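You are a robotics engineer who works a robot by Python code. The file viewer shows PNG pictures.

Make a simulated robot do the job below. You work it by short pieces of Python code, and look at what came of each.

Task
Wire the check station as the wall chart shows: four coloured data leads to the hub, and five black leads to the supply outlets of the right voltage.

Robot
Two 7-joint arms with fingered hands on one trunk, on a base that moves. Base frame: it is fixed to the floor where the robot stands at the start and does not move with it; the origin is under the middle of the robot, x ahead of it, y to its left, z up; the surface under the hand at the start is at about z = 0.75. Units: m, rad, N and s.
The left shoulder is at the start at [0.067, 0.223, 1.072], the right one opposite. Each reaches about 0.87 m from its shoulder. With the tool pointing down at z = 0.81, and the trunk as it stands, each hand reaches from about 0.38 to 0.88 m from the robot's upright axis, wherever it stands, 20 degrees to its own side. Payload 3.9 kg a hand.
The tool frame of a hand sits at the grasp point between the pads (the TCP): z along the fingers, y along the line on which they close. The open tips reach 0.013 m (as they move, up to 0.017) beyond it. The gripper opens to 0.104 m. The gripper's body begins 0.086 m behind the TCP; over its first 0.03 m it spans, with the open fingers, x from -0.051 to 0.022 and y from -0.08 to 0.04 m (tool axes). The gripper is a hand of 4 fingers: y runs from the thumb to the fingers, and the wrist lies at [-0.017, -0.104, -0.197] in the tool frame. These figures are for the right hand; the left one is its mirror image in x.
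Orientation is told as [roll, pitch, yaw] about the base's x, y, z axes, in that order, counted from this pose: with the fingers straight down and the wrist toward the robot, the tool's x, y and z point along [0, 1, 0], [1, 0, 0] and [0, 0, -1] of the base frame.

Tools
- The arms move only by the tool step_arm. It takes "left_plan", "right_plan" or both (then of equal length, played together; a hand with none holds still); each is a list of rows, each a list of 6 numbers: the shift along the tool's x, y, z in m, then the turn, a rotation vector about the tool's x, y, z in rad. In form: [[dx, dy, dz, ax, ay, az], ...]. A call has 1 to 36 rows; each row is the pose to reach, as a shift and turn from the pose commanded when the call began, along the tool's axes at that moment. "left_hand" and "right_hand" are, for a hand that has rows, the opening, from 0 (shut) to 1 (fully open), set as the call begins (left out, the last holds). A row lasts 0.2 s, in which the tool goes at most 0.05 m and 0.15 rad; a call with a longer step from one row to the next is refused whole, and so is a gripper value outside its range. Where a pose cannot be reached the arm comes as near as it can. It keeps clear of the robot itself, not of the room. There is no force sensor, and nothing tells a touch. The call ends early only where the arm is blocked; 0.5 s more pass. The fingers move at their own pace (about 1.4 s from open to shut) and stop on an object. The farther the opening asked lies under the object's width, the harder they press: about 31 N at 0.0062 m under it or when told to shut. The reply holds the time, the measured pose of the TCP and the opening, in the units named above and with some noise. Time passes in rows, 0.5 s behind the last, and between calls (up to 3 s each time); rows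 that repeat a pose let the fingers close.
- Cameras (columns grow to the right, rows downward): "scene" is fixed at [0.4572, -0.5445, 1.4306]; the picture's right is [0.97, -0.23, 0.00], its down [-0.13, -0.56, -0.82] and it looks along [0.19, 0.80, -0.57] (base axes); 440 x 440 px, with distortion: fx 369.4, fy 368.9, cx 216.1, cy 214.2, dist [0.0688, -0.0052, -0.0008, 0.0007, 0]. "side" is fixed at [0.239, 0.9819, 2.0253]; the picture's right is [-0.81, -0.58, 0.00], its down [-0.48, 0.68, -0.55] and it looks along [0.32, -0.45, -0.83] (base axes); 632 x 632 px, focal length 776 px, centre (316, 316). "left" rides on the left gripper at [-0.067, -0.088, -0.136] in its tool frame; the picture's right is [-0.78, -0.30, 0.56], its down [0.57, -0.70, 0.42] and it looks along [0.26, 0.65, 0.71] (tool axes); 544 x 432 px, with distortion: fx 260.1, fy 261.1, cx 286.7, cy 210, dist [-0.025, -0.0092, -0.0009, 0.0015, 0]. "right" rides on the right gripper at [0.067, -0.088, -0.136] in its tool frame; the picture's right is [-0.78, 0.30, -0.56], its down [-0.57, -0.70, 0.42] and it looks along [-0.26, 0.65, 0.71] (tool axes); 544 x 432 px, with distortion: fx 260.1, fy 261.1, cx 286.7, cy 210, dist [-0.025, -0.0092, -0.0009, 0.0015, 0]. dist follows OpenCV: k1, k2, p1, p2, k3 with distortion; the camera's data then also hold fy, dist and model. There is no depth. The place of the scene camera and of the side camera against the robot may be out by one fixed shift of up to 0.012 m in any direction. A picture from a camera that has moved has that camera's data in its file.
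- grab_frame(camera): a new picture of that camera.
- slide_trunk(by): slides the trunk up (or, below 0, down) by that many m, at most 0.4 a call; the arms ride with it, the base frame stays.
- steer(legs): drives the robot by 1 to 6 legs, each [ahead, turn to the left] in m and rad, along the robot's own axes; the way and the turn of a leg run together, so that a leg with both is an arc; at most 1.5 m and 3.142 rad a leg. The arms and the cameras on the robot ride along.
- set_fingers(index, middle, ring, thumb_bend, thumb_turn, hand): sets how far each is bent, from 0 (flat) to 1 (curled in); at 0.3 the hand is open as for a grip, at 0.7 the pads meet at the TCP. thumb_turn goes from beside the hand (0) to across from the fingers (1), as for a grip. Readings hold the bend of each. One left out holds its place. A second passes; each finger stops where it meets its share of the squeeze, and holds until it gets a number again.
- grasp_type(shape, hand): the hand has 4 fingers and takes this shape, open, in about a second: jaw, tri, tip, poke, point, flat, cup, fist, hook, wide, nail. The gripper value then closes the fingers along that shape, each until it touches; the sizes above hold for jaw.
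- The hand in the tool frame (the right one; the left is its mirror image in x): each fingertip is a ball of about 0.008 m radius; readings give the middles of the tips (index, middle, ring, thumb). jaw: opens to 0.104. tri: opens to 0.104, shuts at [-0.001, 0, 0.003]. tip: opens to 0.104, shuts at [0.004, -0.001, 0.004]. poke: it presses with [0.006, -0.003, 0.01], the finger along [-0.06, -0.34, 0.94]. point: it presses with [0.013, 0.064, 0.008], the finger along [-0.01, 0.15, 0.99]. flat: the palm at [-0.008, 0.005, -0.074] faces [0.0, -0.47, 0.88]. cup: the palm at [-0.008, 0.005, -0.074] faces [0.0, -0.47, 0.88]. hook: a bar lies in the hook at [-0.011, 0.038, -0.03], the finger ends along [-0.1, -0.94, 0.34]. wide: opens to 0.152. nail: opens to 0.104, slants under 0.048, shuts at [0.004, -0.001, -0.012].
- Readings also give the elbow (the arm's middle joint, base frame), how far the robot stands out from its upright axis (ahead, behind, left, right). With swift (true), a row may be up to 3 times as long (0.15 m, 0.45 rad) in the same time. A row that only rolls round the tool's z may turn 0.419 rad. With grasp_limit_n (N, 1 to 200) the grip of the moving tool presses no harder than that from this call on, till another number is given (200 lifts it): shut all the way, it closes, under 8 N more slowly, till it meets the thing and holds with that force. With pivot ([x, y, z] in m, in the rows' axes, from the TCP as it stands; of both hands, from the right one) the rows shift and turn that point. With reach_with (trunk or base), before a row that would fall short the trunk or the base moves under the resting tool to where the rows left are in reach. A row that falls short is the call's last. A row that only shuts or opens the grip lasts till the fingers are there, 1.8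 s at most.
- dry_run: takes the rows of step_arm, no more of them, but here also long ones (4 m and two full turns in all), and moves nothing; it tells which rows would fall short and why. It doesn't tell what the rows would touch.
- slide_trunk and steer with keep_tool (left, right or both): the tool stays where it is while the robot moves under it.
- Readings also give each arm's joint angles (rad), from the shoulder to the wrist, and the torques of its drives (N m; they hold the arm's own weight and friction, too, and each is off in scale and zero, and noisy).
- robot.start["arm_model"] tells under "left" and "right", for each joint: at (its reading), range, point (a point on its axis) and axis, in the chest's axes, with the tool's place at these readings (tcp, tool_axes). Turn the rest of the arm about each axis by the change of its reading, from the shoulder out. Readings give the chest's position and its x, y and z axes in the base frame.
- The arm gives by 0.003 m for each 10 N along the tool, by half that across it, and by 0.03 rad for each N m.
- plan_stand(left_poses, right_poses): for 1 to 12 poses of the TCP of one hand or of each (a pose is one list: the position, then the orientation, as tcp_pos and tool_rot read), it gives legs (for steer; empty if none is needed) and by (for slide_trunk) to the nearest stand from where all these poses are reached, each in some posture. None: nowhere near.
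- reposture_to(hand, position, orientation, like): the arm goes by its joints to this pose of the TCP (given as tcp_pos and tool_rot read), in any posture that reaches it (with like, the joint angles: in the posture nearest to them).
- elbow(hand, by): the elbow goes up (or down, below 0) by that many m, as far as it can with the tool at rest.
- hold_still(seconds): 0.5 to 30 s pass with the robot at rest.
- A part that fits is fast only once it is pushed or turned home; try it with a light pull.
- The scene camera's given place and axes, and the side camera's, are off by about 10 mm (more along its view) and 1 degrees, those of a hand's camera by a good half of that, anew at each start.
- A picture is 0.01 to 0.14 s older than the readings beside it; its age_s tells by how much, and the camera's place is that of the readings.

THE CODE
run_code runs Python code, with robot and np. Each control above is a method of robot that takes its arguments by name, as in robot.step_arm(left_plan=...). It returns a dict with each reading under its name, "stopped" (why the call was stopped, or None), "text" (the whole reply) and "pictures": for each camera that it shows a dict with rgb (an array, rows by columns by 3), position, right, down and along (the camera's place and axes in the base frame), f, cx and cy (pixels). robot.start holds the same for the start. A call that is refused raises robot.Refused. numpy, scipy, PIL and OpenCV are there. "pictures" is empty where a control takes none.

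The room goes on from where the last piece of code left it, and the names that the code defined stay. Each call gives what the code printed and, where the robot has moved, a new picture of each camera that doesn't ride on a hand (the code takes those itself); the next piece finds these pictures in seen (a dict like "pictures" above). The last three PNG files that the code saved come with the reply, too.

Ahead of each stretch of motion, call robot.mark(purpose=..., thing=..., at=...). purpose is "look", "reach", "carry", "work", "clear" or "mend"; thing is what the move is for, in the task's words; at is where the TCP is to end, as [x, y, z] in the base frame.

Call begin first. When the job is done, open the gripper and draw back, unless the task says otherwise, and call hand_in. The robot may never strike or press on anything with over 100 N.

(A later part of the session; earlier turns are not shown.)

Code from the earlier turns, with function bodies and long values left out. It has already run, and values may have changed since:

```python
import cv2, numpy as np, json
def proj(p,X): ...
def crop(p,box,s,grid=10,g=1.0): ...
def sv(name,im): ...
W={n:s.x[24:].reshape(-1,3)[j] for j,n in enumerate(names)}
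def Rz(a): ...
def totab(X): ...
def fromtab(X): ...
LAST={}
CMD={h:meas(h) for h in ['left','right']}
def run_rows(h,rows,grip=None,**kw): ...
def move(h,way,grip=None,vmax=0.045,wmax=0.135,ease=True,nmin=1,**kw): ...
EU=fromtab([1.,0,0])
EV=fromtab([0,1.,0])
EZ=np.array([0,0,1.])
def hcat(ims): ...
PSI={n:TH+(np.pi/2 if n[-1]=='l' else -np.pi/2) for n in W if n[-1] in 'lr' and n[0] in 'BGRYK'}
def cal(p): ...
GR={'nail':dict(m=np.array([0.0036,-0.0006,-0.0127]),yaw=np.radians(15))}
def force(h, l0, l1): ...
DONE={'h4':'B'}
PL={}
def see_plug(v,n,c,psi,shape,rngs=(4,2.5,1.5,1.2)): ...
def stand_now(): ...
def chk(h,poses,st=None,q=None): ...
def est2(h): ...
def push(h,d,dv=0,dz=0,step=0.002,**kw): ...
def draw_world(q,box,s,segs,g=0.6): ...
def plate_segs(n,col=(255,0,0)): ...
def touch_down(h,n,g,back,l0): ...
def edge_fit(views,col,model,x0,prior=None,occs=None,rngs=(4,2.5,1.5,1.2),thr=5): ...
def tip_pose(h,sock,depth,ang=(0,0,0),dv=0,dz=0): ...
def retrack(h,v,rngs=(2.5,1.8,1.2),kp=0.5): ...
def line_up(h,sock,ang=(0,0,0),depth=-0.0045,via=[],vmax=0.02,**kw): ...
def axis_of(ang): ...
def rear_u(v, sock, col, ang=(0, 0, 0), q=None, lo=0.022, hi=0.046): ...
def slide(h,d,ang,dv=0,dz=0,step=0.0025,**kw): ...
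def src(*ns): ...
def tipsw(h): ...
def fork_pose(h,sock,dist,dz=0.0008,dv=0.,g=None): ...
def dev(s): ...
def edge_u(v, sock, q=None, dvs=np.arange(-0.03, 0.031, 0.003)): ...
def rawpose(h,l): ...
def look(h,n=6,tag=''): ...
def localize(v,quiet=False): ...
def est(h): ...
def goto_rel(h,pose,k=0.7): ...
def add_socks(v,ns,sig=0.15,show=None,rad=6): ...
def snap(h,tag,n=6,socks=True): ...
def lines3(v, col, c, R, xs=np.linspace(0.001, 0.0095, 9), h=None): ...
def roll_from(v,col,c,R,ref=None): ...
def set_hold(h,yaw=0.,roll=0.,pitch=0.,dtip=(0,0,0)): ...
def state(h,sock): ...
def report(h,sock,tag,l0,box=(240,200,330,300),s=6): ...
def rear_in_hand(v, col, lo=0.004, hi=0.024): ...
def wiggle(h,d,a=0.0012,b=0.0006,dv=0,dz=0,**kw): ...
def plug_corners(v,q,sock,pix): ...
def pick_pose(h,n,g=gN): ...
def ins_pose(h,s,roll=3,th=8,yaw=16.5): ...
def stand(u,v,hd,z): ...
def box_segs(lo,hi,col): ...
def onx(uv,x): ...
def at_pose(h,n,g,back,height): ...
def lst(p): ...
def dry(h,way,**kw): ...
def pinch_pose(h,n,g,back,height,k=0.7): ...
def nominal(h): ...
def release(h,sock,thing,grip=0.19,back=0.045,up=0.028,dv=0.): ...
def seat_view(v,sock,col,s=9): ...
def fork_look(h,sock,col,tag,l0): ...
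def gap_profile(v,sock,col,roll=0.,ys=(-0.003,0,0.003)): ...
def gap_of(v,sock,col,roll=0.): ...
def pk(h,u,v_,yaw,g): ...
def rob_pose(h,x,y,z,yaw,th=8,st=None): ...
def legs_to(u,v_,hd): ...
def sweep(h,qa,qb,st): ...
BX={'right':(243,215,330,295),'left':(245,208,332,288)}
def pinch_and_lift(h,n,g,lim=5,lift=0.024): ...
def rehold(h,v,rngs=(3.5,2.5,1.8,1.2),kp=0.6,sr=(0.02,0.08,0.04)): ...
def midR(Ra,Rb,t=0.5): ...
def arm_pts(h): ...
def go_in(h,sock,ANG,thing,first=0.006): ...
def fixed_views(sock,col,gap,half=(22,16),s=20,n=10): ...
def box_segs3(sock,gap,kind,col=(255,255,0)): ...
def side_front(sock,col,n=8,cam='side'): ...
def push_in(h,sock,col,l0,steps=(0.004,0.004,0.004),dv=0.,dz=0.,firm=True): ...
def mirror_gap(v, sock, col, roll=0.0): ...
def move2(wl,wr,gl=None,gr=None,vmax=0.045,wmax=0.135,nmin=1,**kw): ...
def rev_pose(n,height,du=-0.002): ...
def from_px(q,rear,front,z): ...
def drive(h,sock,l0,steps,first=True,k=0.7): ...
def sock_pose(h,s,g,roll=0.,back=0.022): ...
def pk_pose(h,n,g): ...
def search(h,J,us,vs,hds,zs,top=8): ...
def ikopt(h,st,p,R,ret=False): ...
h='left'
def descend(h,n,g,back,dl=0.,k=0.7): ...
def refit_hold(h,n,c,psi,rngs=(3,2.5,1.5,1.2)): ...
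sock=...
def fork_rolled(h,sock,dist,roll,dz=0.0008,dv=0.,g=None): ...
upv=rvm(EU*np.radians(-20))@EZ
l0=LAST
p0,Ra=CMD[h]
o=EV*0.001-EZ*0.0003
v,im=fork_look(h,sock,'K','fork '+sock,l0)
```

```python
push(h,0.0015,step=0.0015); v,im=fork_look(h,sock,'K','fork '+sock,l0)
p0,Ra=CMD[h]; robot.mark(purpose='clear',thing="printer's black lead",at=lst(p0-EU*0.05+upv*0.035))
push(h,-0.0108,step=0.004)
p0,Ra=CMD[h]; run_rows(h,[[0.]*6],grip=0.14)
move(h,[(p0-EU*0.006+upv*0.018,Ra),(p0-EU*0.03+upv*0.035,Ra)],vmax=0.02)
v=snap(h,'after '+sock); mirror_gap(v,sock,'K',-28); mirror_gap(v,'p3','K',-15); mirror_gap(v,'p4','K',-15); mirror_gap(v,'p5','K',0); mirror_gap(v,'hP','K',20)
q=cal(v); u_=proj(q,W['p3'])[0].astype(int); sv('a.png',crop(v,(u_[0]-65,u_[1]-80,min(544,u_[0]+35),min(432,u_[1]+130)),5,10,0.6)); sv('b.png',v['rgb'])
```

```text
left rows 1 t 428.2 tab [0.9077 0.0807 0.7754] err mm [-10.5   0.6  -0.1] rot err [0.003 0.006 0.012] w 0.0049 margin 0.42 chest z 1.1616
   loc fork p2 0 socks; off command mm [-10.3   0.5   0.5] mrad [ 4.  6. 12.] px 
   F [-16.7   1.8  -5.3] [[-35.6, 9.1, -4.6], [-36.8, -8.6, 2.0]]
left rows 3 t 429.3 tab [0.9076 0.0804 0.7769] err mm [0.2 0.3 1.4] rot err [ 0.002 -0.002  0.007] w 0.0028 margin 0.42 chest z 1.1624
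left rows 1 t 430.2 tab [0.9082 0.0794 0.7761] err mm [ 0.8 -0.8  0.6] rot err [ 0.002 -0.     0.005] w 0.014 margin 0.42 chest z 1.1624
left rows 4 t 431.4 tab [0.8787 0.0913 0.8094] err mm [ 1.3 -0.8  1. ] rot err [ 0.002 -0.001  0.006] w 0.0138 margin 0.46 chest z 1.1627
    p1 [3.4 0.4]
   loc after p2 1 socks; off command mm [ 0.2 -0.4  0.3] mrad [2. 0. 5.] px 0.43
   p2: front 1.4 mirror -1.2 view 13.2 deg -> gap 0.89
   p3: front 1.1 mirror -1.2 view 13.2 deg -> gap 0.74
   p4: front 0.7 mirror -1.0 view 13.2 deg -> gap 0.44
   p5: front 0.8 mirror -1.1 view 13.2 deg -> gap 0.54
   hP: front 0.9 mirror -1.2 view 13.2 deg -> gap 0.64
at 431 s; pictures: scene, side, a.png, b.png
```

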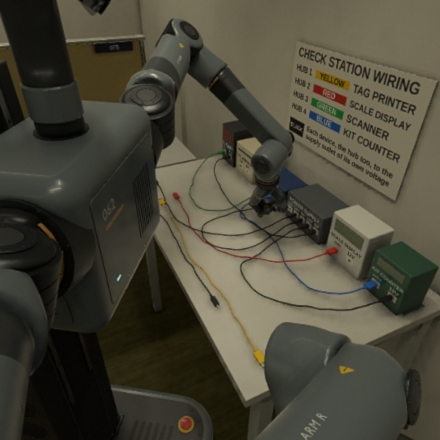

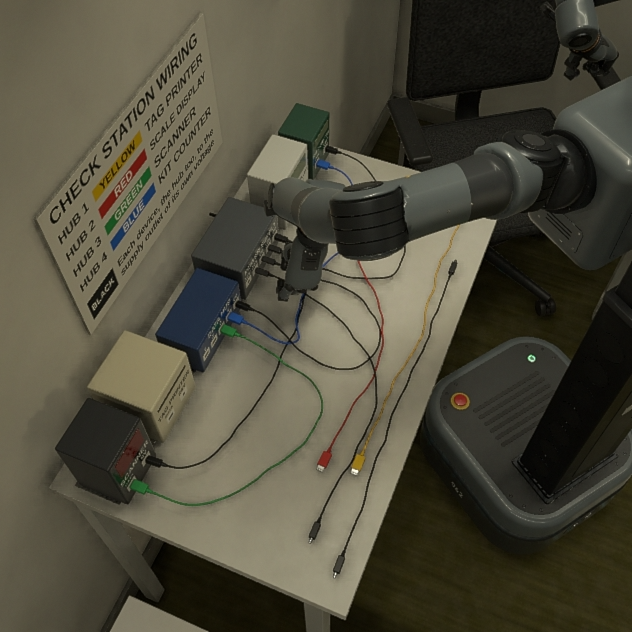

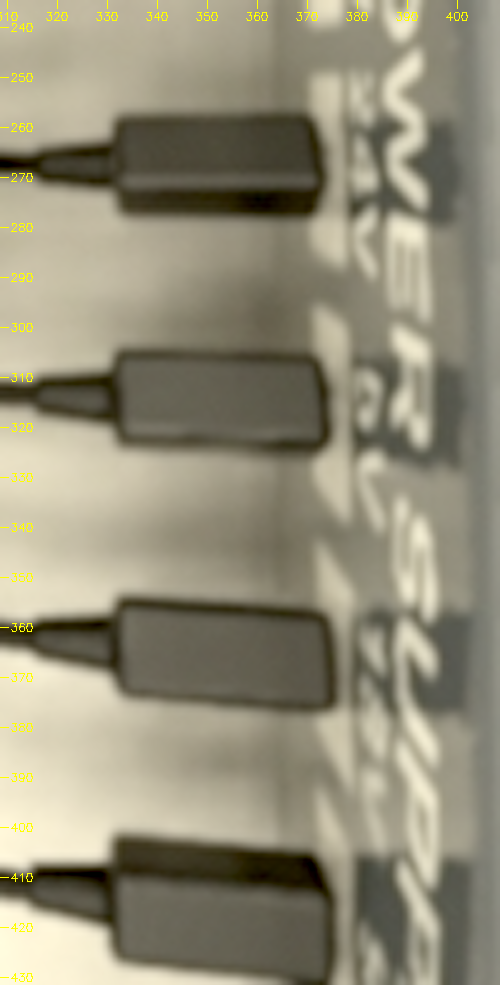

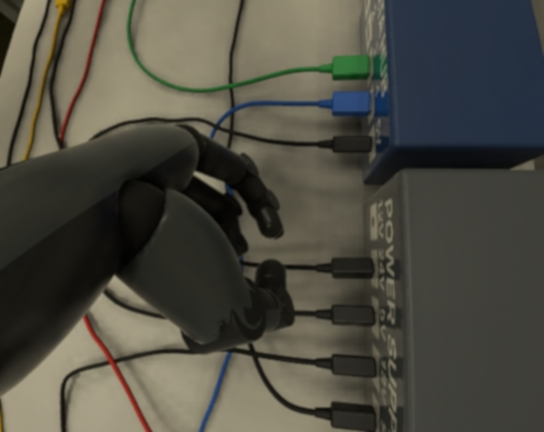

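```python
n='Yr'; g=GR['usb']; PL[n]=(W[n].copy(),PSI[n]); Pk=at_pose(h,n,g,0.009,0.027); p0,Ra=CMD[h]
way=[(fromtab([0.80,-0.04,0.85]),midR(Ra,Pk[1],0.35)),(fromtab([0.68,-0.21,0.825]),midR(Ra,Pk[1],0.8)),(Pk[0]+EZ*0.018+EU*0.008+EV*0.004,Pk[1]),Pk]; print(chk(h,way)); r=dry(h,way+[at_pose(h,n,g,0.009,0.007)])
if 'every row' in r['text']:
    robot.mark(purpose='reach',thing='yellow data lead, right plug',at=lst(Pk[0]))
    move(h,way,grip=0.24)
    v=snap(h,'over '+n); c,psi,im=see_plug(v,n,*PL[n],'nail',rngs=(6,4,2.5,1.5,1.2)); sv('a.png',im); sv('b.png',v['rgb'])
```

```text
[0.13, 0.27, 0.44, 0.46]
dry: every row is in reach | left fingertips at the last pose, as now bent (base frame): [[0.665, -0.114, 0.757], [0.637, -0.1, 0.786], [0.625, -0.084, 0.79], [0.635, -0.121, 0.757]]
left rows 16 t 435.2 tab [ 0.606  -0.2582  0.7629] err mm [-0.2 -0.1 -0.9] rot err [0.006 0.002 0.004] w 0.0247 margin 0.37 chest z 1.1667
   loc over Yr 0 socks; off command mm [ 0.7 -0.8  0.3] mrad [6. 1. 5.] px 
   plug Yr [ 0.6044 -0.2656  0.7538] moved [0.5 3.4] yaw -91.7 (69, 0.06, [0.7, 0.1]) tips [[-6.4, 22.5, 23.8], [-3.3, -18.3, 24.5]]
at 435 s; pictures: scene, side, a.png, b.png
```

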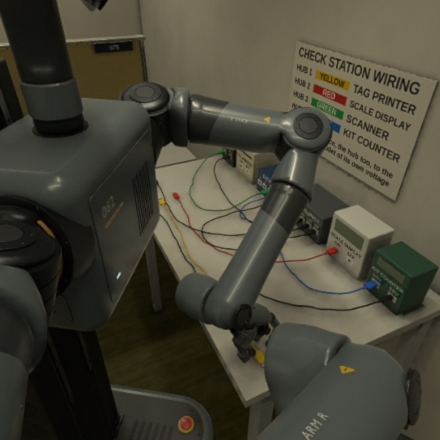

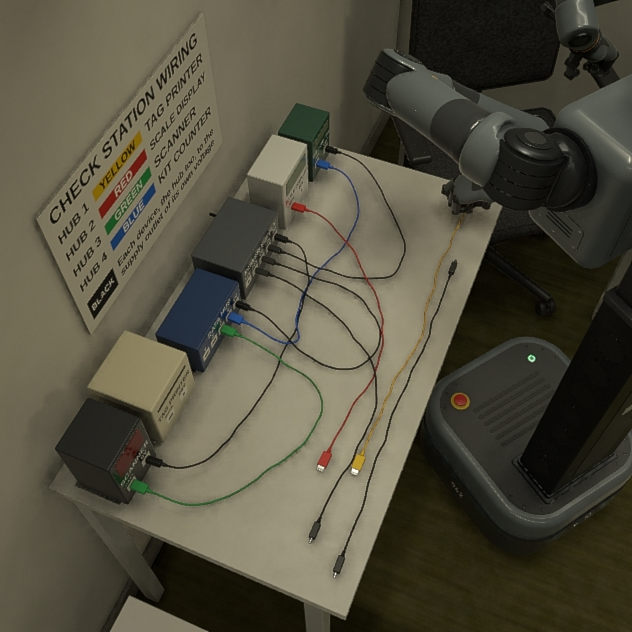

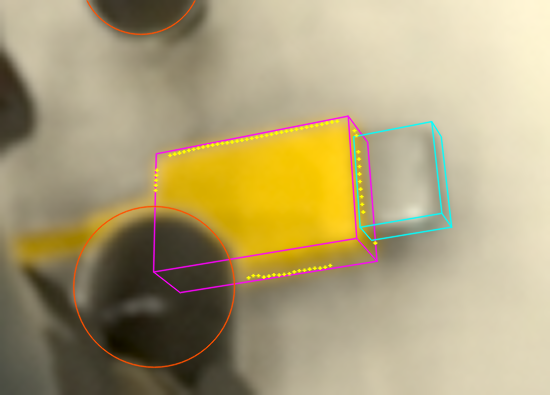

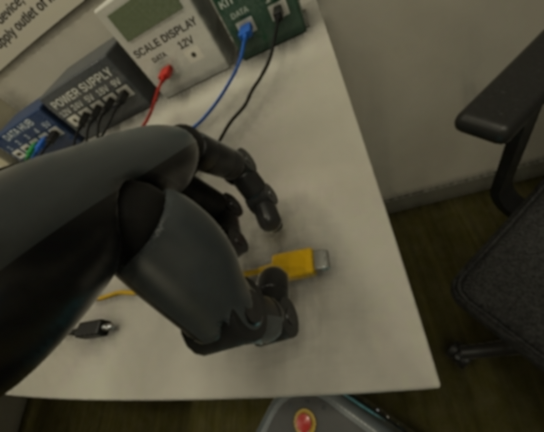

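```python
v,T=descend(h,n,g,0.0088,dl=-0.0006,k=0.6)
if T[:,2].max()<0.008:
    im=pinch_and_lift(h,n,g); sv('a.png',im)
    sock='prD'; ANG=(0,0,0); Pe=tip_pose(h,sock,-0.065,ANG,dz=0.002); p0,Ra=CMD[h]; Re=Pe[1]
    way=[(fromtab([0.70,-0.19,0.83]),midR(Ra,Re,0.3)),(fromtab([0.81,-0.03,0.86]),midR(Ra,Re,0.65)),(fromtab([0.835,0.2,0.865]),midR(Ra,Re,0.92)),(fromtab([0.838,0.40,0.84]),Re),Pe]
    print(chk(h,way+[tip_pose(h,sock,0.014,ANG),tip_pose(h,sock,0.022,ANG)])); dry(h,way+[tip_pose(h,sock,0.022,ANG)])
else: sv('a.png',crop(v,BX[h],6,10,0.6)); sv('b.png',v['rgb'])
```

```text
left rows 5 t 436.6 tab [ 0.6062 -0.2567  0.7454] err mm [ 0.2 -2.3  2.6] rot err [0.001 0.002 0.   ] w 0.0252 margin 0.4 chest z 1.1668
   loc down Yr 0 socks; off command mm [ 0.  -2.   2.6] mrad [2. 1. 0.] px 
   plug Yr [ 0.6056 -0.2663  0.7538] moved [ 1.1 -0.8] yaw -91.7 (77, 0.08, [0.9, -2.5]) tips [[-8.9, 20.3, 5.2], [-7.2, -20.5, 5.8]]
left rows 1 t 437.3 tab [ 0.6061 -0.2561  0.7439] err mm [ 0.1 -1.6  1.1] rot err [0.001 0.003 0.   ] w 0.0165 margin 0.4 chest z 1.1668
   loc pinch Yr 0 socks; off command mm [ 0.3 -2.2  2.5] mrad [ 1.  3. -0.] px 
   plug Yr [ 0.6051 -0.2667  0.7538] moved [-0.5 -0.4] yaw -91.9 (61, 0.07, [0.7, 0.3]) tips [[-8.5, 15.4, 4.4], [-7.7, -15.8, 5.4]]
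pinch Yr shift mm [-0.    0.04  0.  ] rot deg [-0.   0.6  0.2] dim [ 0.1 -0.2] [(60, 0.06)] tip moved [-0.04  0.14 -0.34]
left rows 4 t 438.5 tab [ 0.6066 -0.2565  0.7668] err mm [ 0.6 -2.   0. ] rot err [ 0.001 -0.     0.001] w 0.0131 margin 0.38 chest z 1.1669
   loc lift Yr 0 socks; off command mm [ 0.5 -2.  -0.3] mrad [ 3. -1.  1.] px 
lift Yr shift mm [ 0.1  -0.57 -0.08] rot deg [-0.   2.2 -0.4] dim [-0.4 -0. ] [(62, 0.04)] tip moved [-0.04 -0.79 -1.32]
   in hand: pinch moved [ 0.03 -0.62 -0.06] tip turned [ 0.   -0.55 -0.45] fit rpy [ 0.   1.6 -0.5]
   tips [[-8.1, 13.4, -11.6], [-0.8, -16.9, -14.0]] [[-7.4, 12.1, -12.2], [0.1, -17.7, -13.1]]
[0.34, 0.29, 0.4, 0.34, 0.54, 0.72, 0.74]
dry: every row is in reach | left fingertips at the last pose, as now bent (base frame): [[0.805, 0.646, 0.796], [0.789, 0.619, 0.831], [0.772, 0.607, 0.834], [0.813, 0.617, 0.795]]
at 439 s; pictures: scene, side, a.png
```

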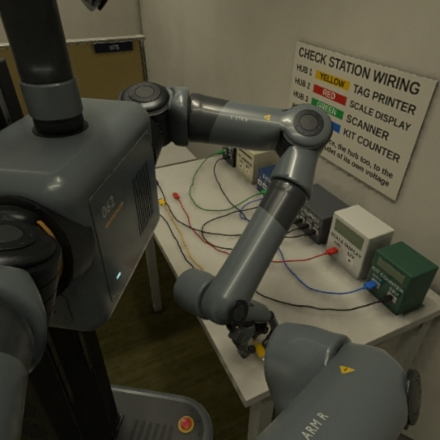

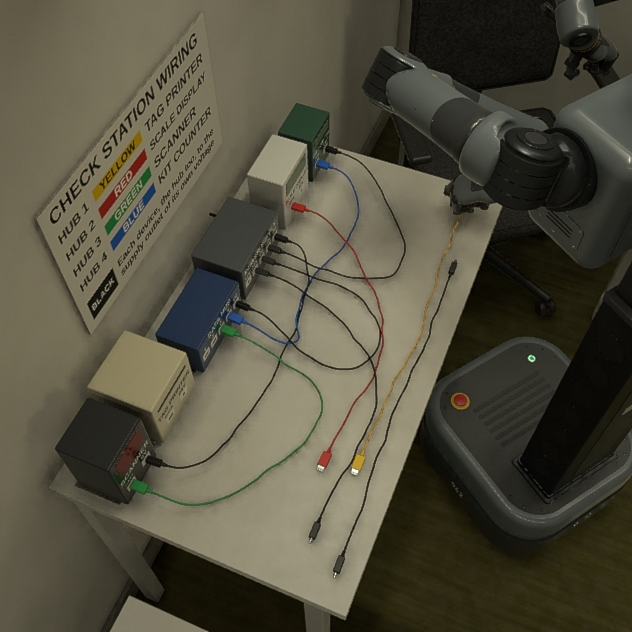

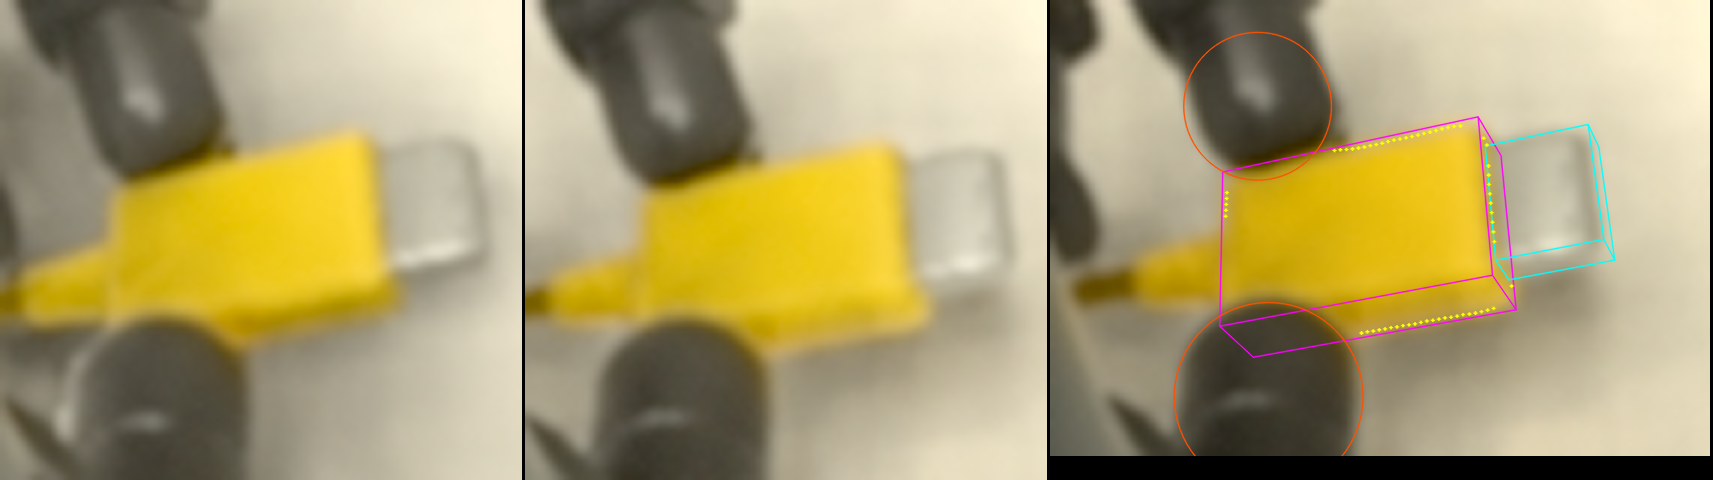

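```python
way=[(fromtab([0.70,-0.19,0.83]),midR(Ra,Re,0.3)),(fromtab([0.815,-0.04,0.865]),midR(Ra,Re,0.75)),(fromtab([0.84,0.2,0.865]),Rz(np.radians(10))@Re),(fromtab([0.84,0.40,0.84]),Rz(np.radians(5))@Re),Pe]
print(chk(h,way)); r=dry(h,way,vmax=0.04)
if 'every row' in r['text']:
    robot.mark(purpose='carry',thing="yellow data lead to the printer's DATA socket",at=lst(Pe[0]))
    move(h,way,grip=0,grasp_limit_n=14,vmax=0.04)
    v=snap(h,'before '+sock); im=rehold(h,v,rngs=(5,3.5,2.5,1.8,1.2)); state(h,sock); sv('a.png',v['rgb']); sv('b.png',im)
    q=cal(v); u_=proj(q,W[sock])[0].astype(int); box=(u_[0]-35,u_[1]-45,min(544,u_[0]+60),u_[1]+130)
    sv('c.png',hcat([crop(v,box,5,10,0.6),draw_world(q,box,5,plate_segs('prD')+plate_segs('prP'))]))
```

```text
[0.34, 0.33, 0.5, 0.37, 0.54]
dry: every row is in reach | left fingertips at the last pose, as now bent (base frame): [[0.72, 0.626, 0.798], [0.704, 0.599, 0.833], [0.687, 0.587, 0.836], [0.728, 0.597, 0.797]]
left rows 23 t 443.6 tab [0.8409 0.4354 0.7849] err mm [-1.2 -0.3  1.4] rot err [-0.002  0.     0.002] w 0.0105 margin 0.36 chest z 1.1614
    prD [-0.6 -2.8] | prP [-0.6 -3.7]
   loc before prD 2 socks; off command mm [-0.9  0.7  1.7] mrad [-0.  1.  1.] px 0.09
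before prD shift mm [ 0.62  0.1  -0.05] rot deg [ 0.  -0.3  2.2] dim [-0.9 -0. ] [(57, 0.06)] tip moved [0.61 1.34 0.1 ]
   in hand: pinch moved [ 0.73 -0.6  -0.06] tip turned [0.   0.42 0.35] fit rpy [ 0.1 -0.1  1. ]
   tip depth -65.3 lat 1.76 up 4.47 rpy [-0.  -1.4  1.8]
at 444 s; pictures: scene, side, a.png, b.png, c.png
```

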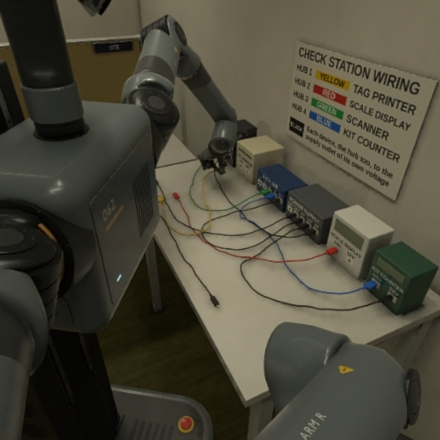

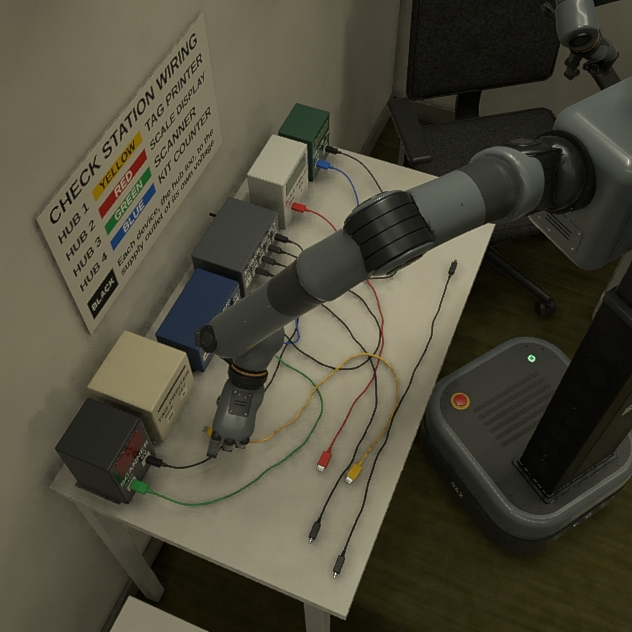

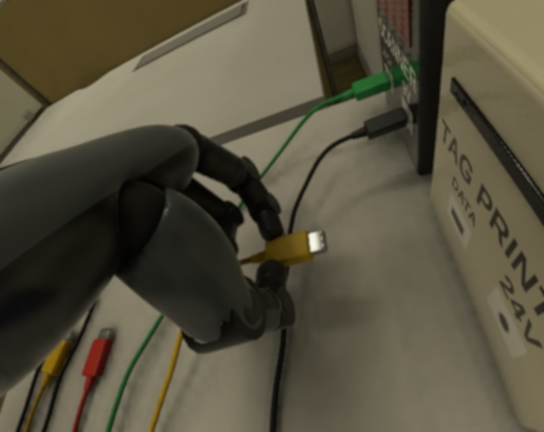

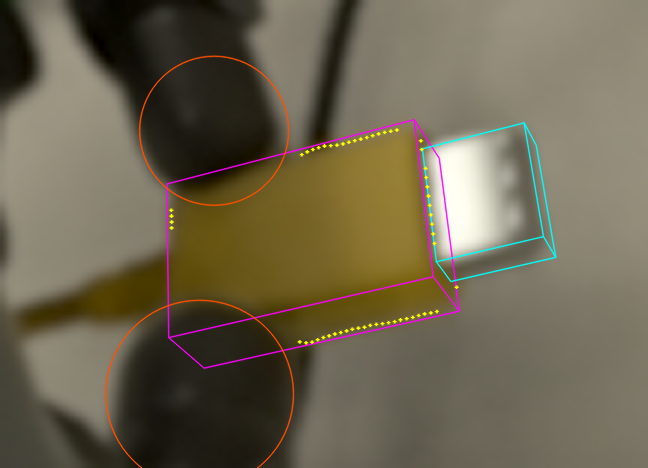

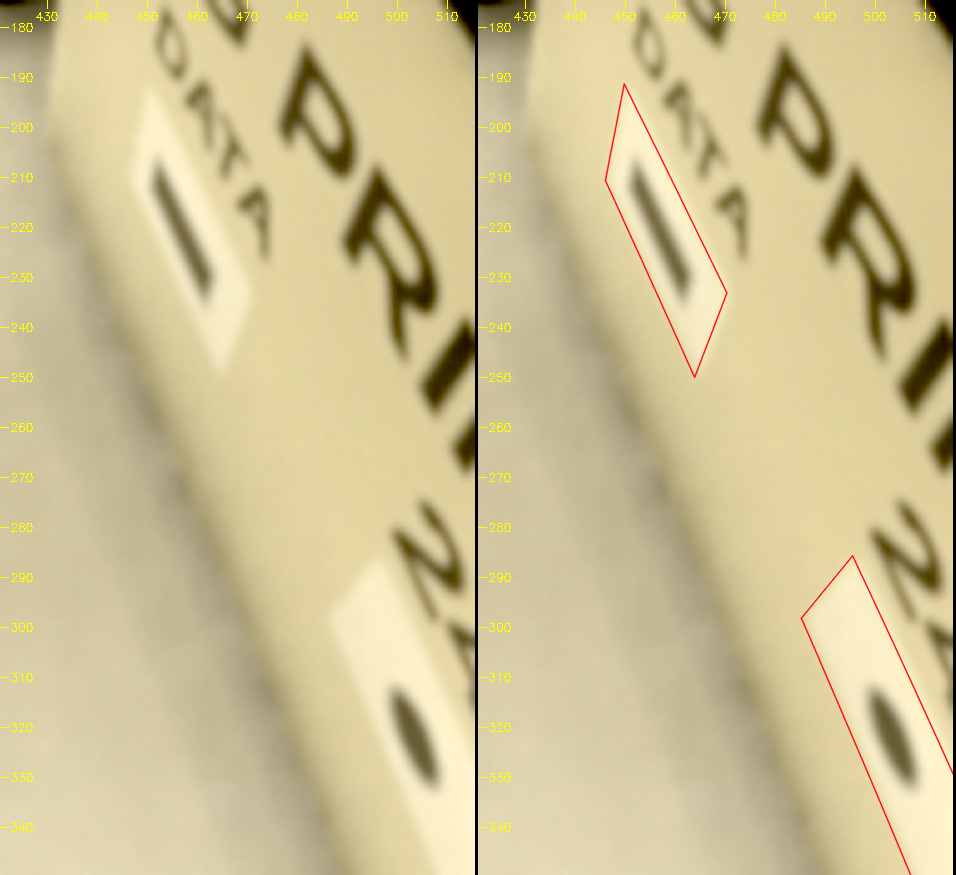

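```python
l0,v,v1,im=go_in(h,sock,ANG,"yellow data lead into the printer's DATA socket",first=0.005); sv('a.png',im); print(np.round(totab(cal(v1)['position']),3))
```

```text
left rows 5 t 445.1 tab [0.9013 0.4341 0.781 ] err mm [-1.5 -1.2  0.5] rot err [-0.005 -0.002  0.001] w 0.0114 margin 0.38 chest z 1.1614
   loc at prD 0 socks; off command mm [-0.7 -0.2  0.9] mrad [-3. -3.  1.] px 
   tip depth -4.2 lat -0.57 up 0.04 rpy [-0.2 -0.2  0. ]
   elbow, wrist [[0.667, 0.261, 1.237], [0.874, 0.321, 0.971], [0.874, 0.355, 0.928]] [1.049, 1.913, -2.19, 1.267, -1.616, 0.761, -0.855]
left rows 4 t 446.4 tab [0.9086 0.4358 0.7816] err mm [-3.4  0.2  1.1] rot err [-0.003 -0.001  0.002] w 0.0113 margin 0.38 chest z 1.1614
   loc in prD 0 socks; off command mm [-3.3  1.4  1.6] mrad [-1. -2.  3.] px 
   F [-1.7  1.9 -4.7] tips tool [[-8.9, 11.4, -12.3], [-0.2, -17.0, -14.2]]
   tip depth 2.4 lat 1.43 up 0.69 rpy [-0.1 -0.2  0.1]
[0.968 0.365 0.917]
at 446 s; pictures: scene, side, a.png
```

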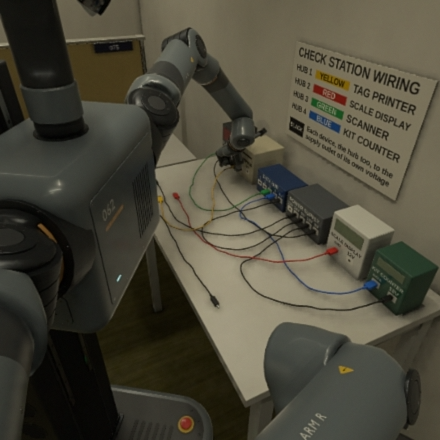

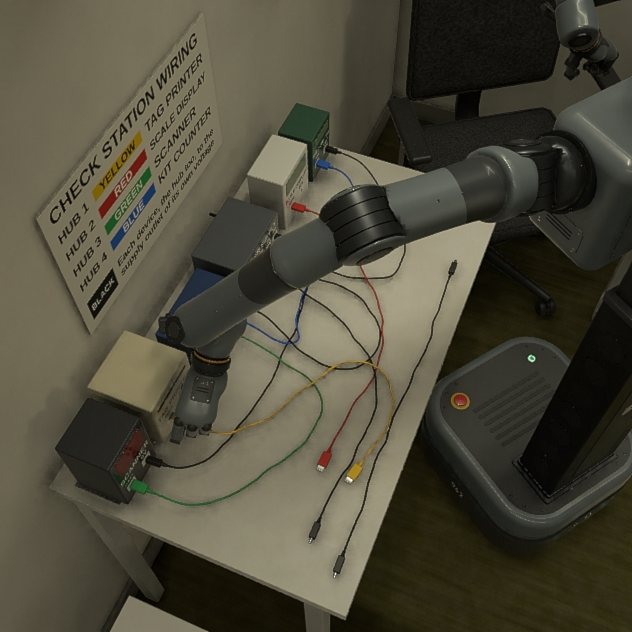

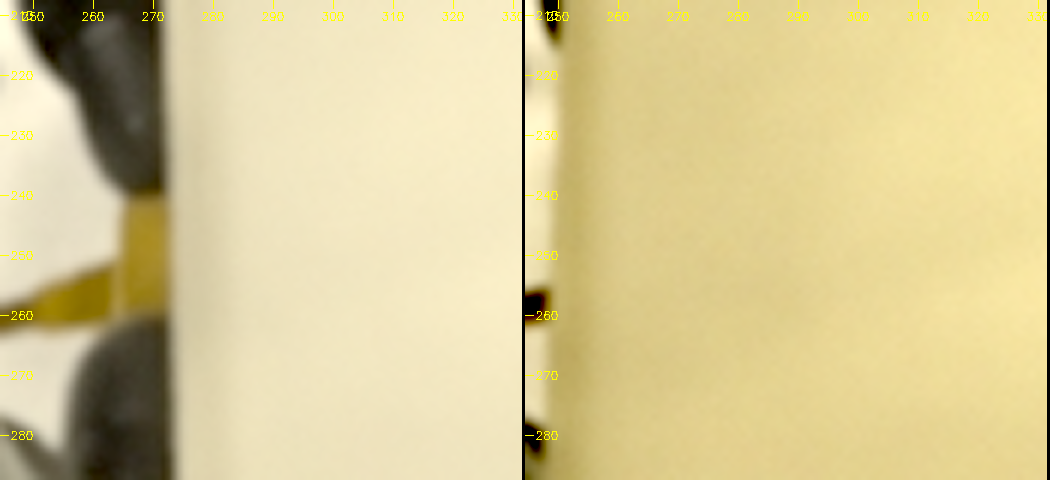

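```python
push(h,0.0045,dv=-0.0015,dz=-0.0005,step=0.0023,grip=0,grasp_limit_n=30); v1,im=report(h,sock,'in '+sock,l0,box=(215,215,275,295))
ims=[im]
e=state(h,sock)
if e[0]>0.0045:
    push(h,0.004,dv=float(np.clip(-0.8*e[1]-0.0005,-0.0015,0.0015)),dz=float(np.clip(-0.7*e[2],-0.0008,0.0008)),step=0.0023); v1,im=report(h,sock,'in '+sock,l0,box=(215,215,275,295)); ims.append(im)
sv('a.png',hcat(ims)); sv('b.png',fixed_views(sock,'Y',0.0008))
```

```text
left rows 3 t 447.4 tab [0.9126 0.4357 0.7814] err mm [-4.   1.6  1.4] rot err [ 0.002 -0.001  0.008] w 0.0098 margin 0.38 chest z 1.1619
   loc in prD 0 socks; off command mm [-3.8  1.3  2. ] mrad [ 2. -0.  7.] px 
   F [-3.8  2.4 -2.8] tips tool [[-8.1, 10.8, -11.4], [2.4, -14.4, -14.3]]
   tip depth 6.5 lat -0.06 up 0.53 rpy [ 0.1 -0.1  0.3]
   tip depth 6.5 lat -0.06 up 0.53 rpy [ 0.1 -0.1  0.3]
left rows 2 t 448.0 tab [0.9147 0.4357 0.781 ] err mm [-5.8  2.   1.4] rot err [ 0.004 -0.     0.008] w 0.0097 margin 0.38 chest z 1.1619
   loc in prD 0 socks; off command mm [-5.6  2.   1.9] mrad [4. 1. 8.] px 
   F [-6.7  2.6 -3.5] tips tool [[-7.9, 12.2, -10.9], [2.9, -15.4, -14.6]]
   tip depth 8.6 lat 0.15 up 0.02 rpy [0.2 0.  0.4]
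at 448 s; pictures: scene, side, a.png, b.png
```

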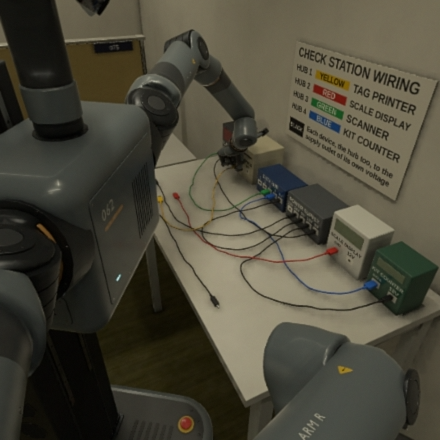

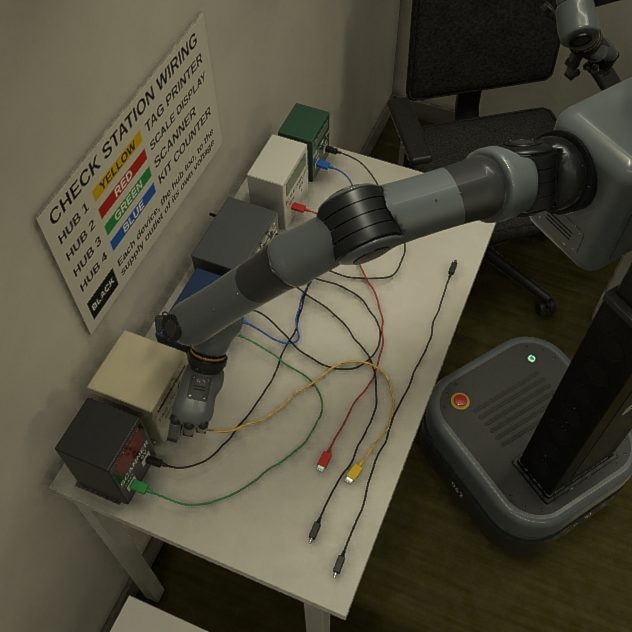

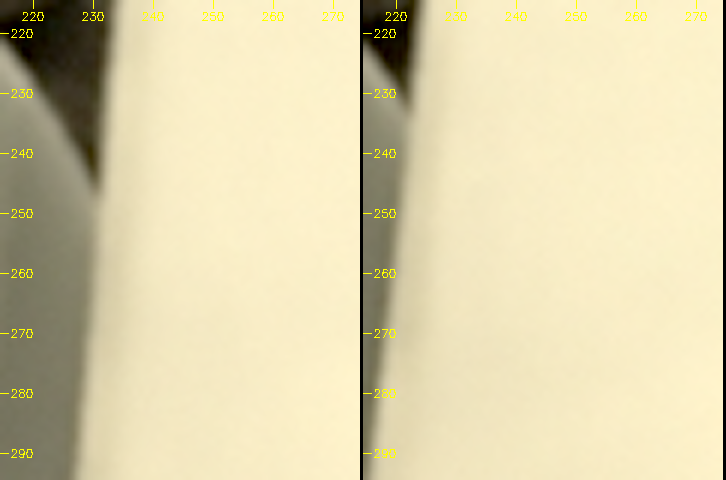

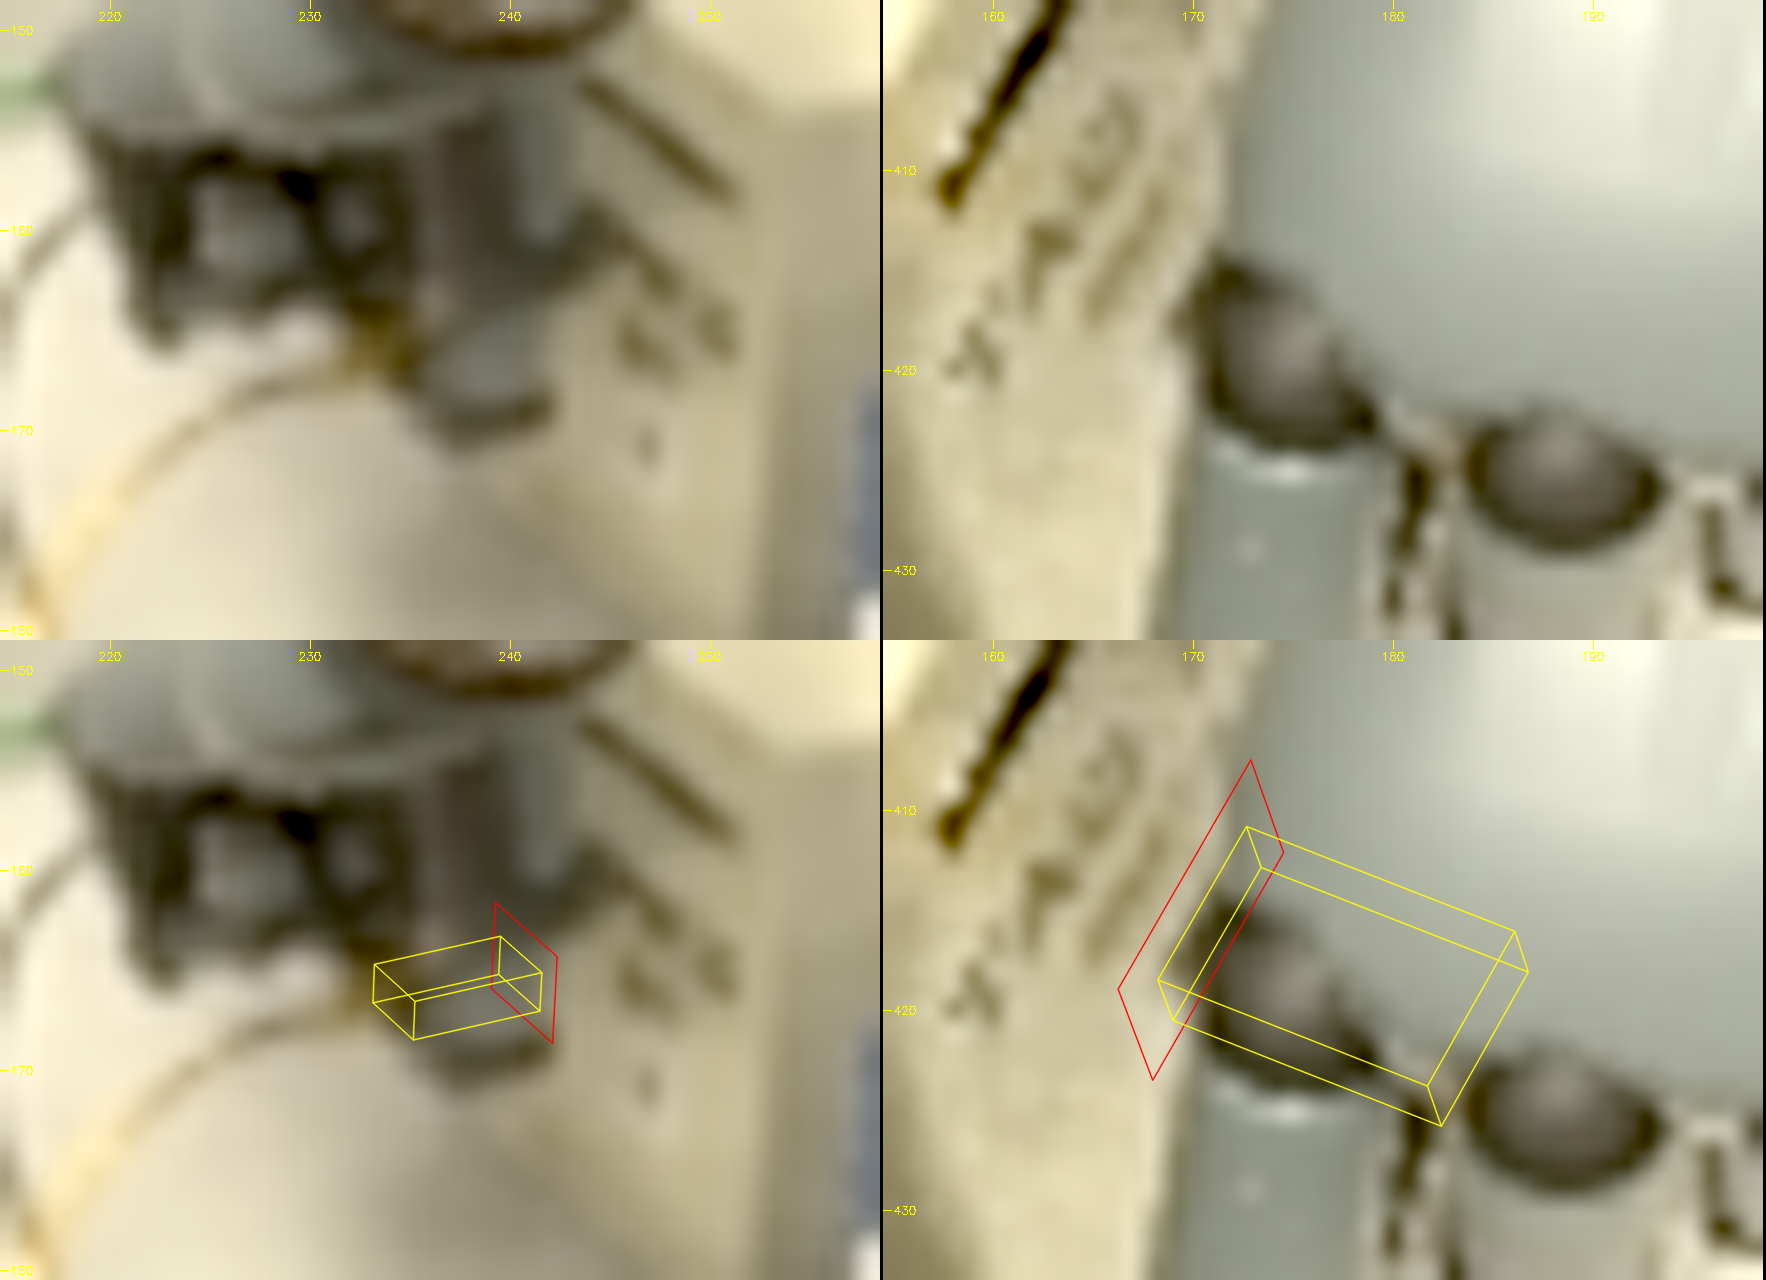

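```python
for d in (0.004,0.004):
    e=state(h,sock)
    push(h,d,dv=float(np.clip(-0.7*e[1]-0.0003,-0.0012,0.001)),dz=float(np.clip(-0.6*e[2]-0.0002,-0.0008,0.0005)),step=0.0022); v1,im=report(h,sock,'in '+sock,l0)
```

```text
tip depth 8.6 lat 0.15 up 0.02 rpy [0.2 0.  0.4]
left rows 2 t 448.9 tab [0.918  0.434  0.7811] err mm [-6.5  0.7  1.7] rot err [ 0.004 -0.     0.008] w 0.0094 margin 0.38 chest z 1.1619
   loc in prD 0 socks; off command mm [-6.1  1.1  2.2] mrad [3. 1. 8.] px 
   F [-7.   2.7 -5.1] tips tool [[-7.9, 12.2, -10.9], [1.7, -14.9, -13.6]]
   tip depth 12.1 lat -1.10 up 0.07 rpy [0.2 0.  0.4]
   tip depth 12.1 lat -1.10 up 0.07 rpy [0.2 0.  0.4]
left rows 2 t 449.5 tab [0.9194 0.4349 0.7813] err mm [-9.2  1.2  2.2] rot err [0.005 0.002 0.007] w 0.0091 margin 0.38 chest z 1.1614
   loc in prD 0 socks; off command mm [-8.8  1.6  2.3] mrad [4. 3. 7.] px 
   F [-10.    2.   -4.5] tips tool [[-7.9, 12.2, -10.9], [1.7, -14.9, -13.6]]
   tip depth 13.4 lat -0.21 up -0.14 rpy [0.3 0.1 0.4]
at 449 s; pictures: scene, side
```

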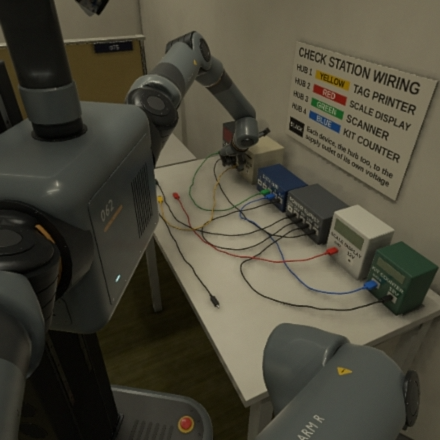

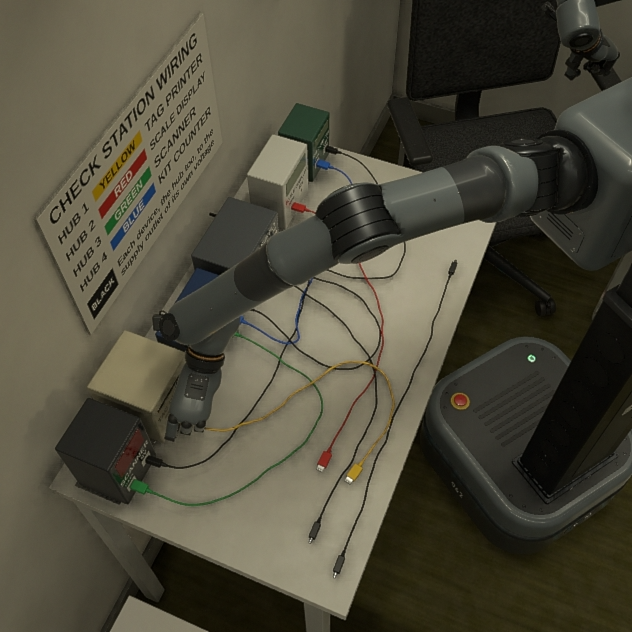

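```python
push(h,0.0025,dv=-0.0003,step=0.0015); v1,im=report(h,sock,'in '+sock,l0)
e=(CMD[h][0]-est(h)[0])@EU
push(h,-e-0.0003,dv=0.001,step=0.003); print(force(h,l0,LAST))
DONE[sock]='Y'
v=release(h,sock,"yellow data lead",grip=0.225,back=0.072,up=0.03)
mirror_gap(v,sock,'Y'); gap_of(v,sock,'Y'); sv('a.png',seat_view(v,sock,'Y')); sv('b.png',v['rgb'])
```

```text
left rows 2 t 450.2 tab [0.921  0.4355 0.781 ] err mm [-10.    2.1   1.9] rot err [0.006 0.002 0.007] w 0.0091 margin 0.38 chest z 1.1614
   loc in prD 0 socks; off command mm [-11.    2.8   2.3] mrad [6. 4. 6.] px 
   F [-11.6   3.   -6.9] tips tool [[-7.9, 12.2, -10.9], [1.7, -14.9, -13.6]]
   tip depth 13.8 lat 0.65 up -0.18 rpy [0.4 0.2 0.3]
left rows 4 t 451.4 tab [0.9194 0.4333 0.7797] err mm [-0.4 -1.1  0.6] rot err [ 0.002 -0.003  0.001] w 0.0091 margin 0.39 chest z 1.1612
[-1.4 -0.1  1.1]
left rows 1 t 453.0 tab [0.9194 0.4336 0.7792] err mm [-0.4 -0.8  0.1] rot err [-0.    -0.     0.003] w 0.0247 margin 0.39 chest z 1.1612
left rows 6 t 454.5 tab [0.8465 0.4347 0.8112] err mm [-1.2  0.3  2.1] rot err [ 0.    -0.002  0.003] w 0.0245 margin 0.42 chest z 1.1612
    prP [ 1.4 -1. ]
   loc after prD 1 socks; off command mm [-0.7 -0.7  1.5] mrad [ 0. -3.  3.] px 0.06
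   prD: front 1.5 mirror -3.0 view 12.6 deg -> gap 1.69
   prD front 1.4 rear 28.4
at 455 s; pictures: scene, side, a.png, b.png
```

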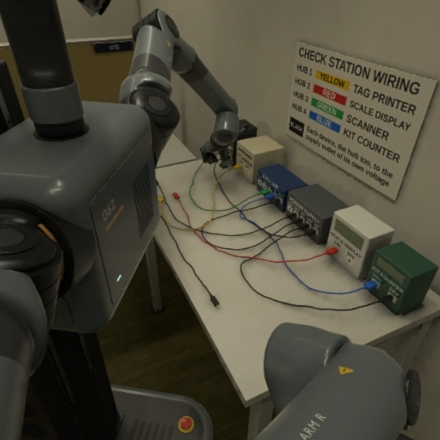

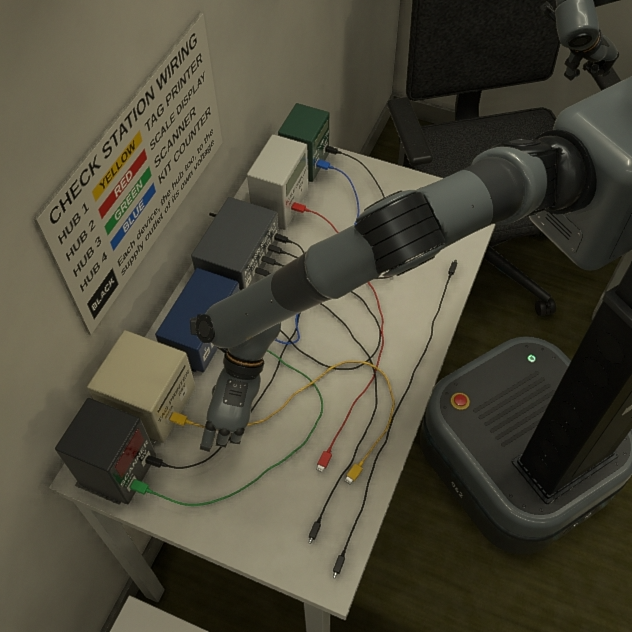

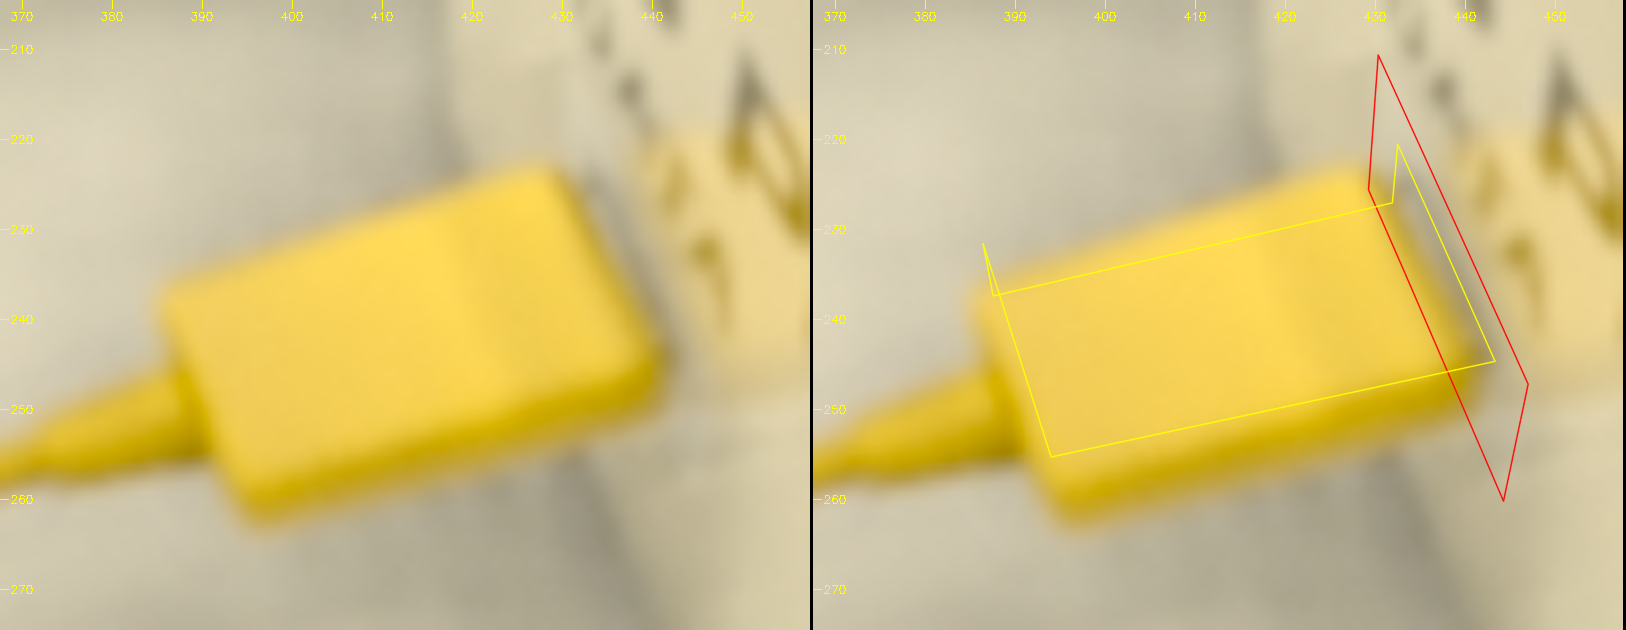

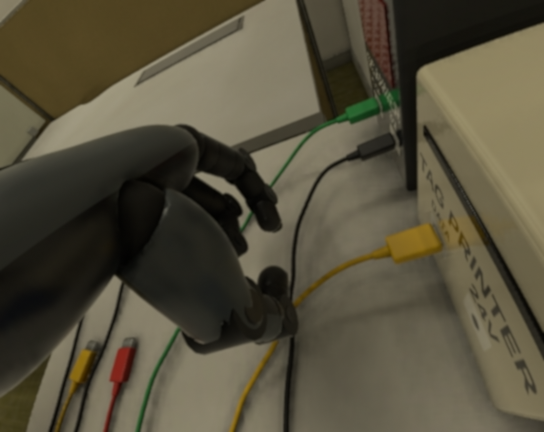

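```python
Pf=goto_rel(h,fork_pose(h,sock,0.0425,0.0,-0.003),0.5)
robot.mark(purpose='work',thing="press the yellow plug home in the printer",at=lst(Pf[0]+EU*0.008))
move(h,[(Pf[0]+EZ*0.02-EU*0.004,Pf[1]),Pf],grip=0.15,vmax=0.015)
l0=LAST; v,im=fork_look(h,sock,'Y','fork '+sock,l0); sv('a.png',im); sv('b.png',v['rgb'])
```

```text
left rows 6 t 456.1 tab [0.8992 0.4295 0.7772] err mm [-0.9 -1.3  0.9] rot err [ 0.004 -0.001  0.004] w 0.0152 margin 0.41 chest z 1.1612
   loc fork prD 0 socks; off command mm [-0.6 -0.7  1.1] mrad [4. 0. 3.] px 
   F [0. 0. 0.] [[-45.6, 12.2, -0.4], [-39.5, -20.5, 1.7]]
at 456 s; pictures: scene, side, a.png, b.png
```

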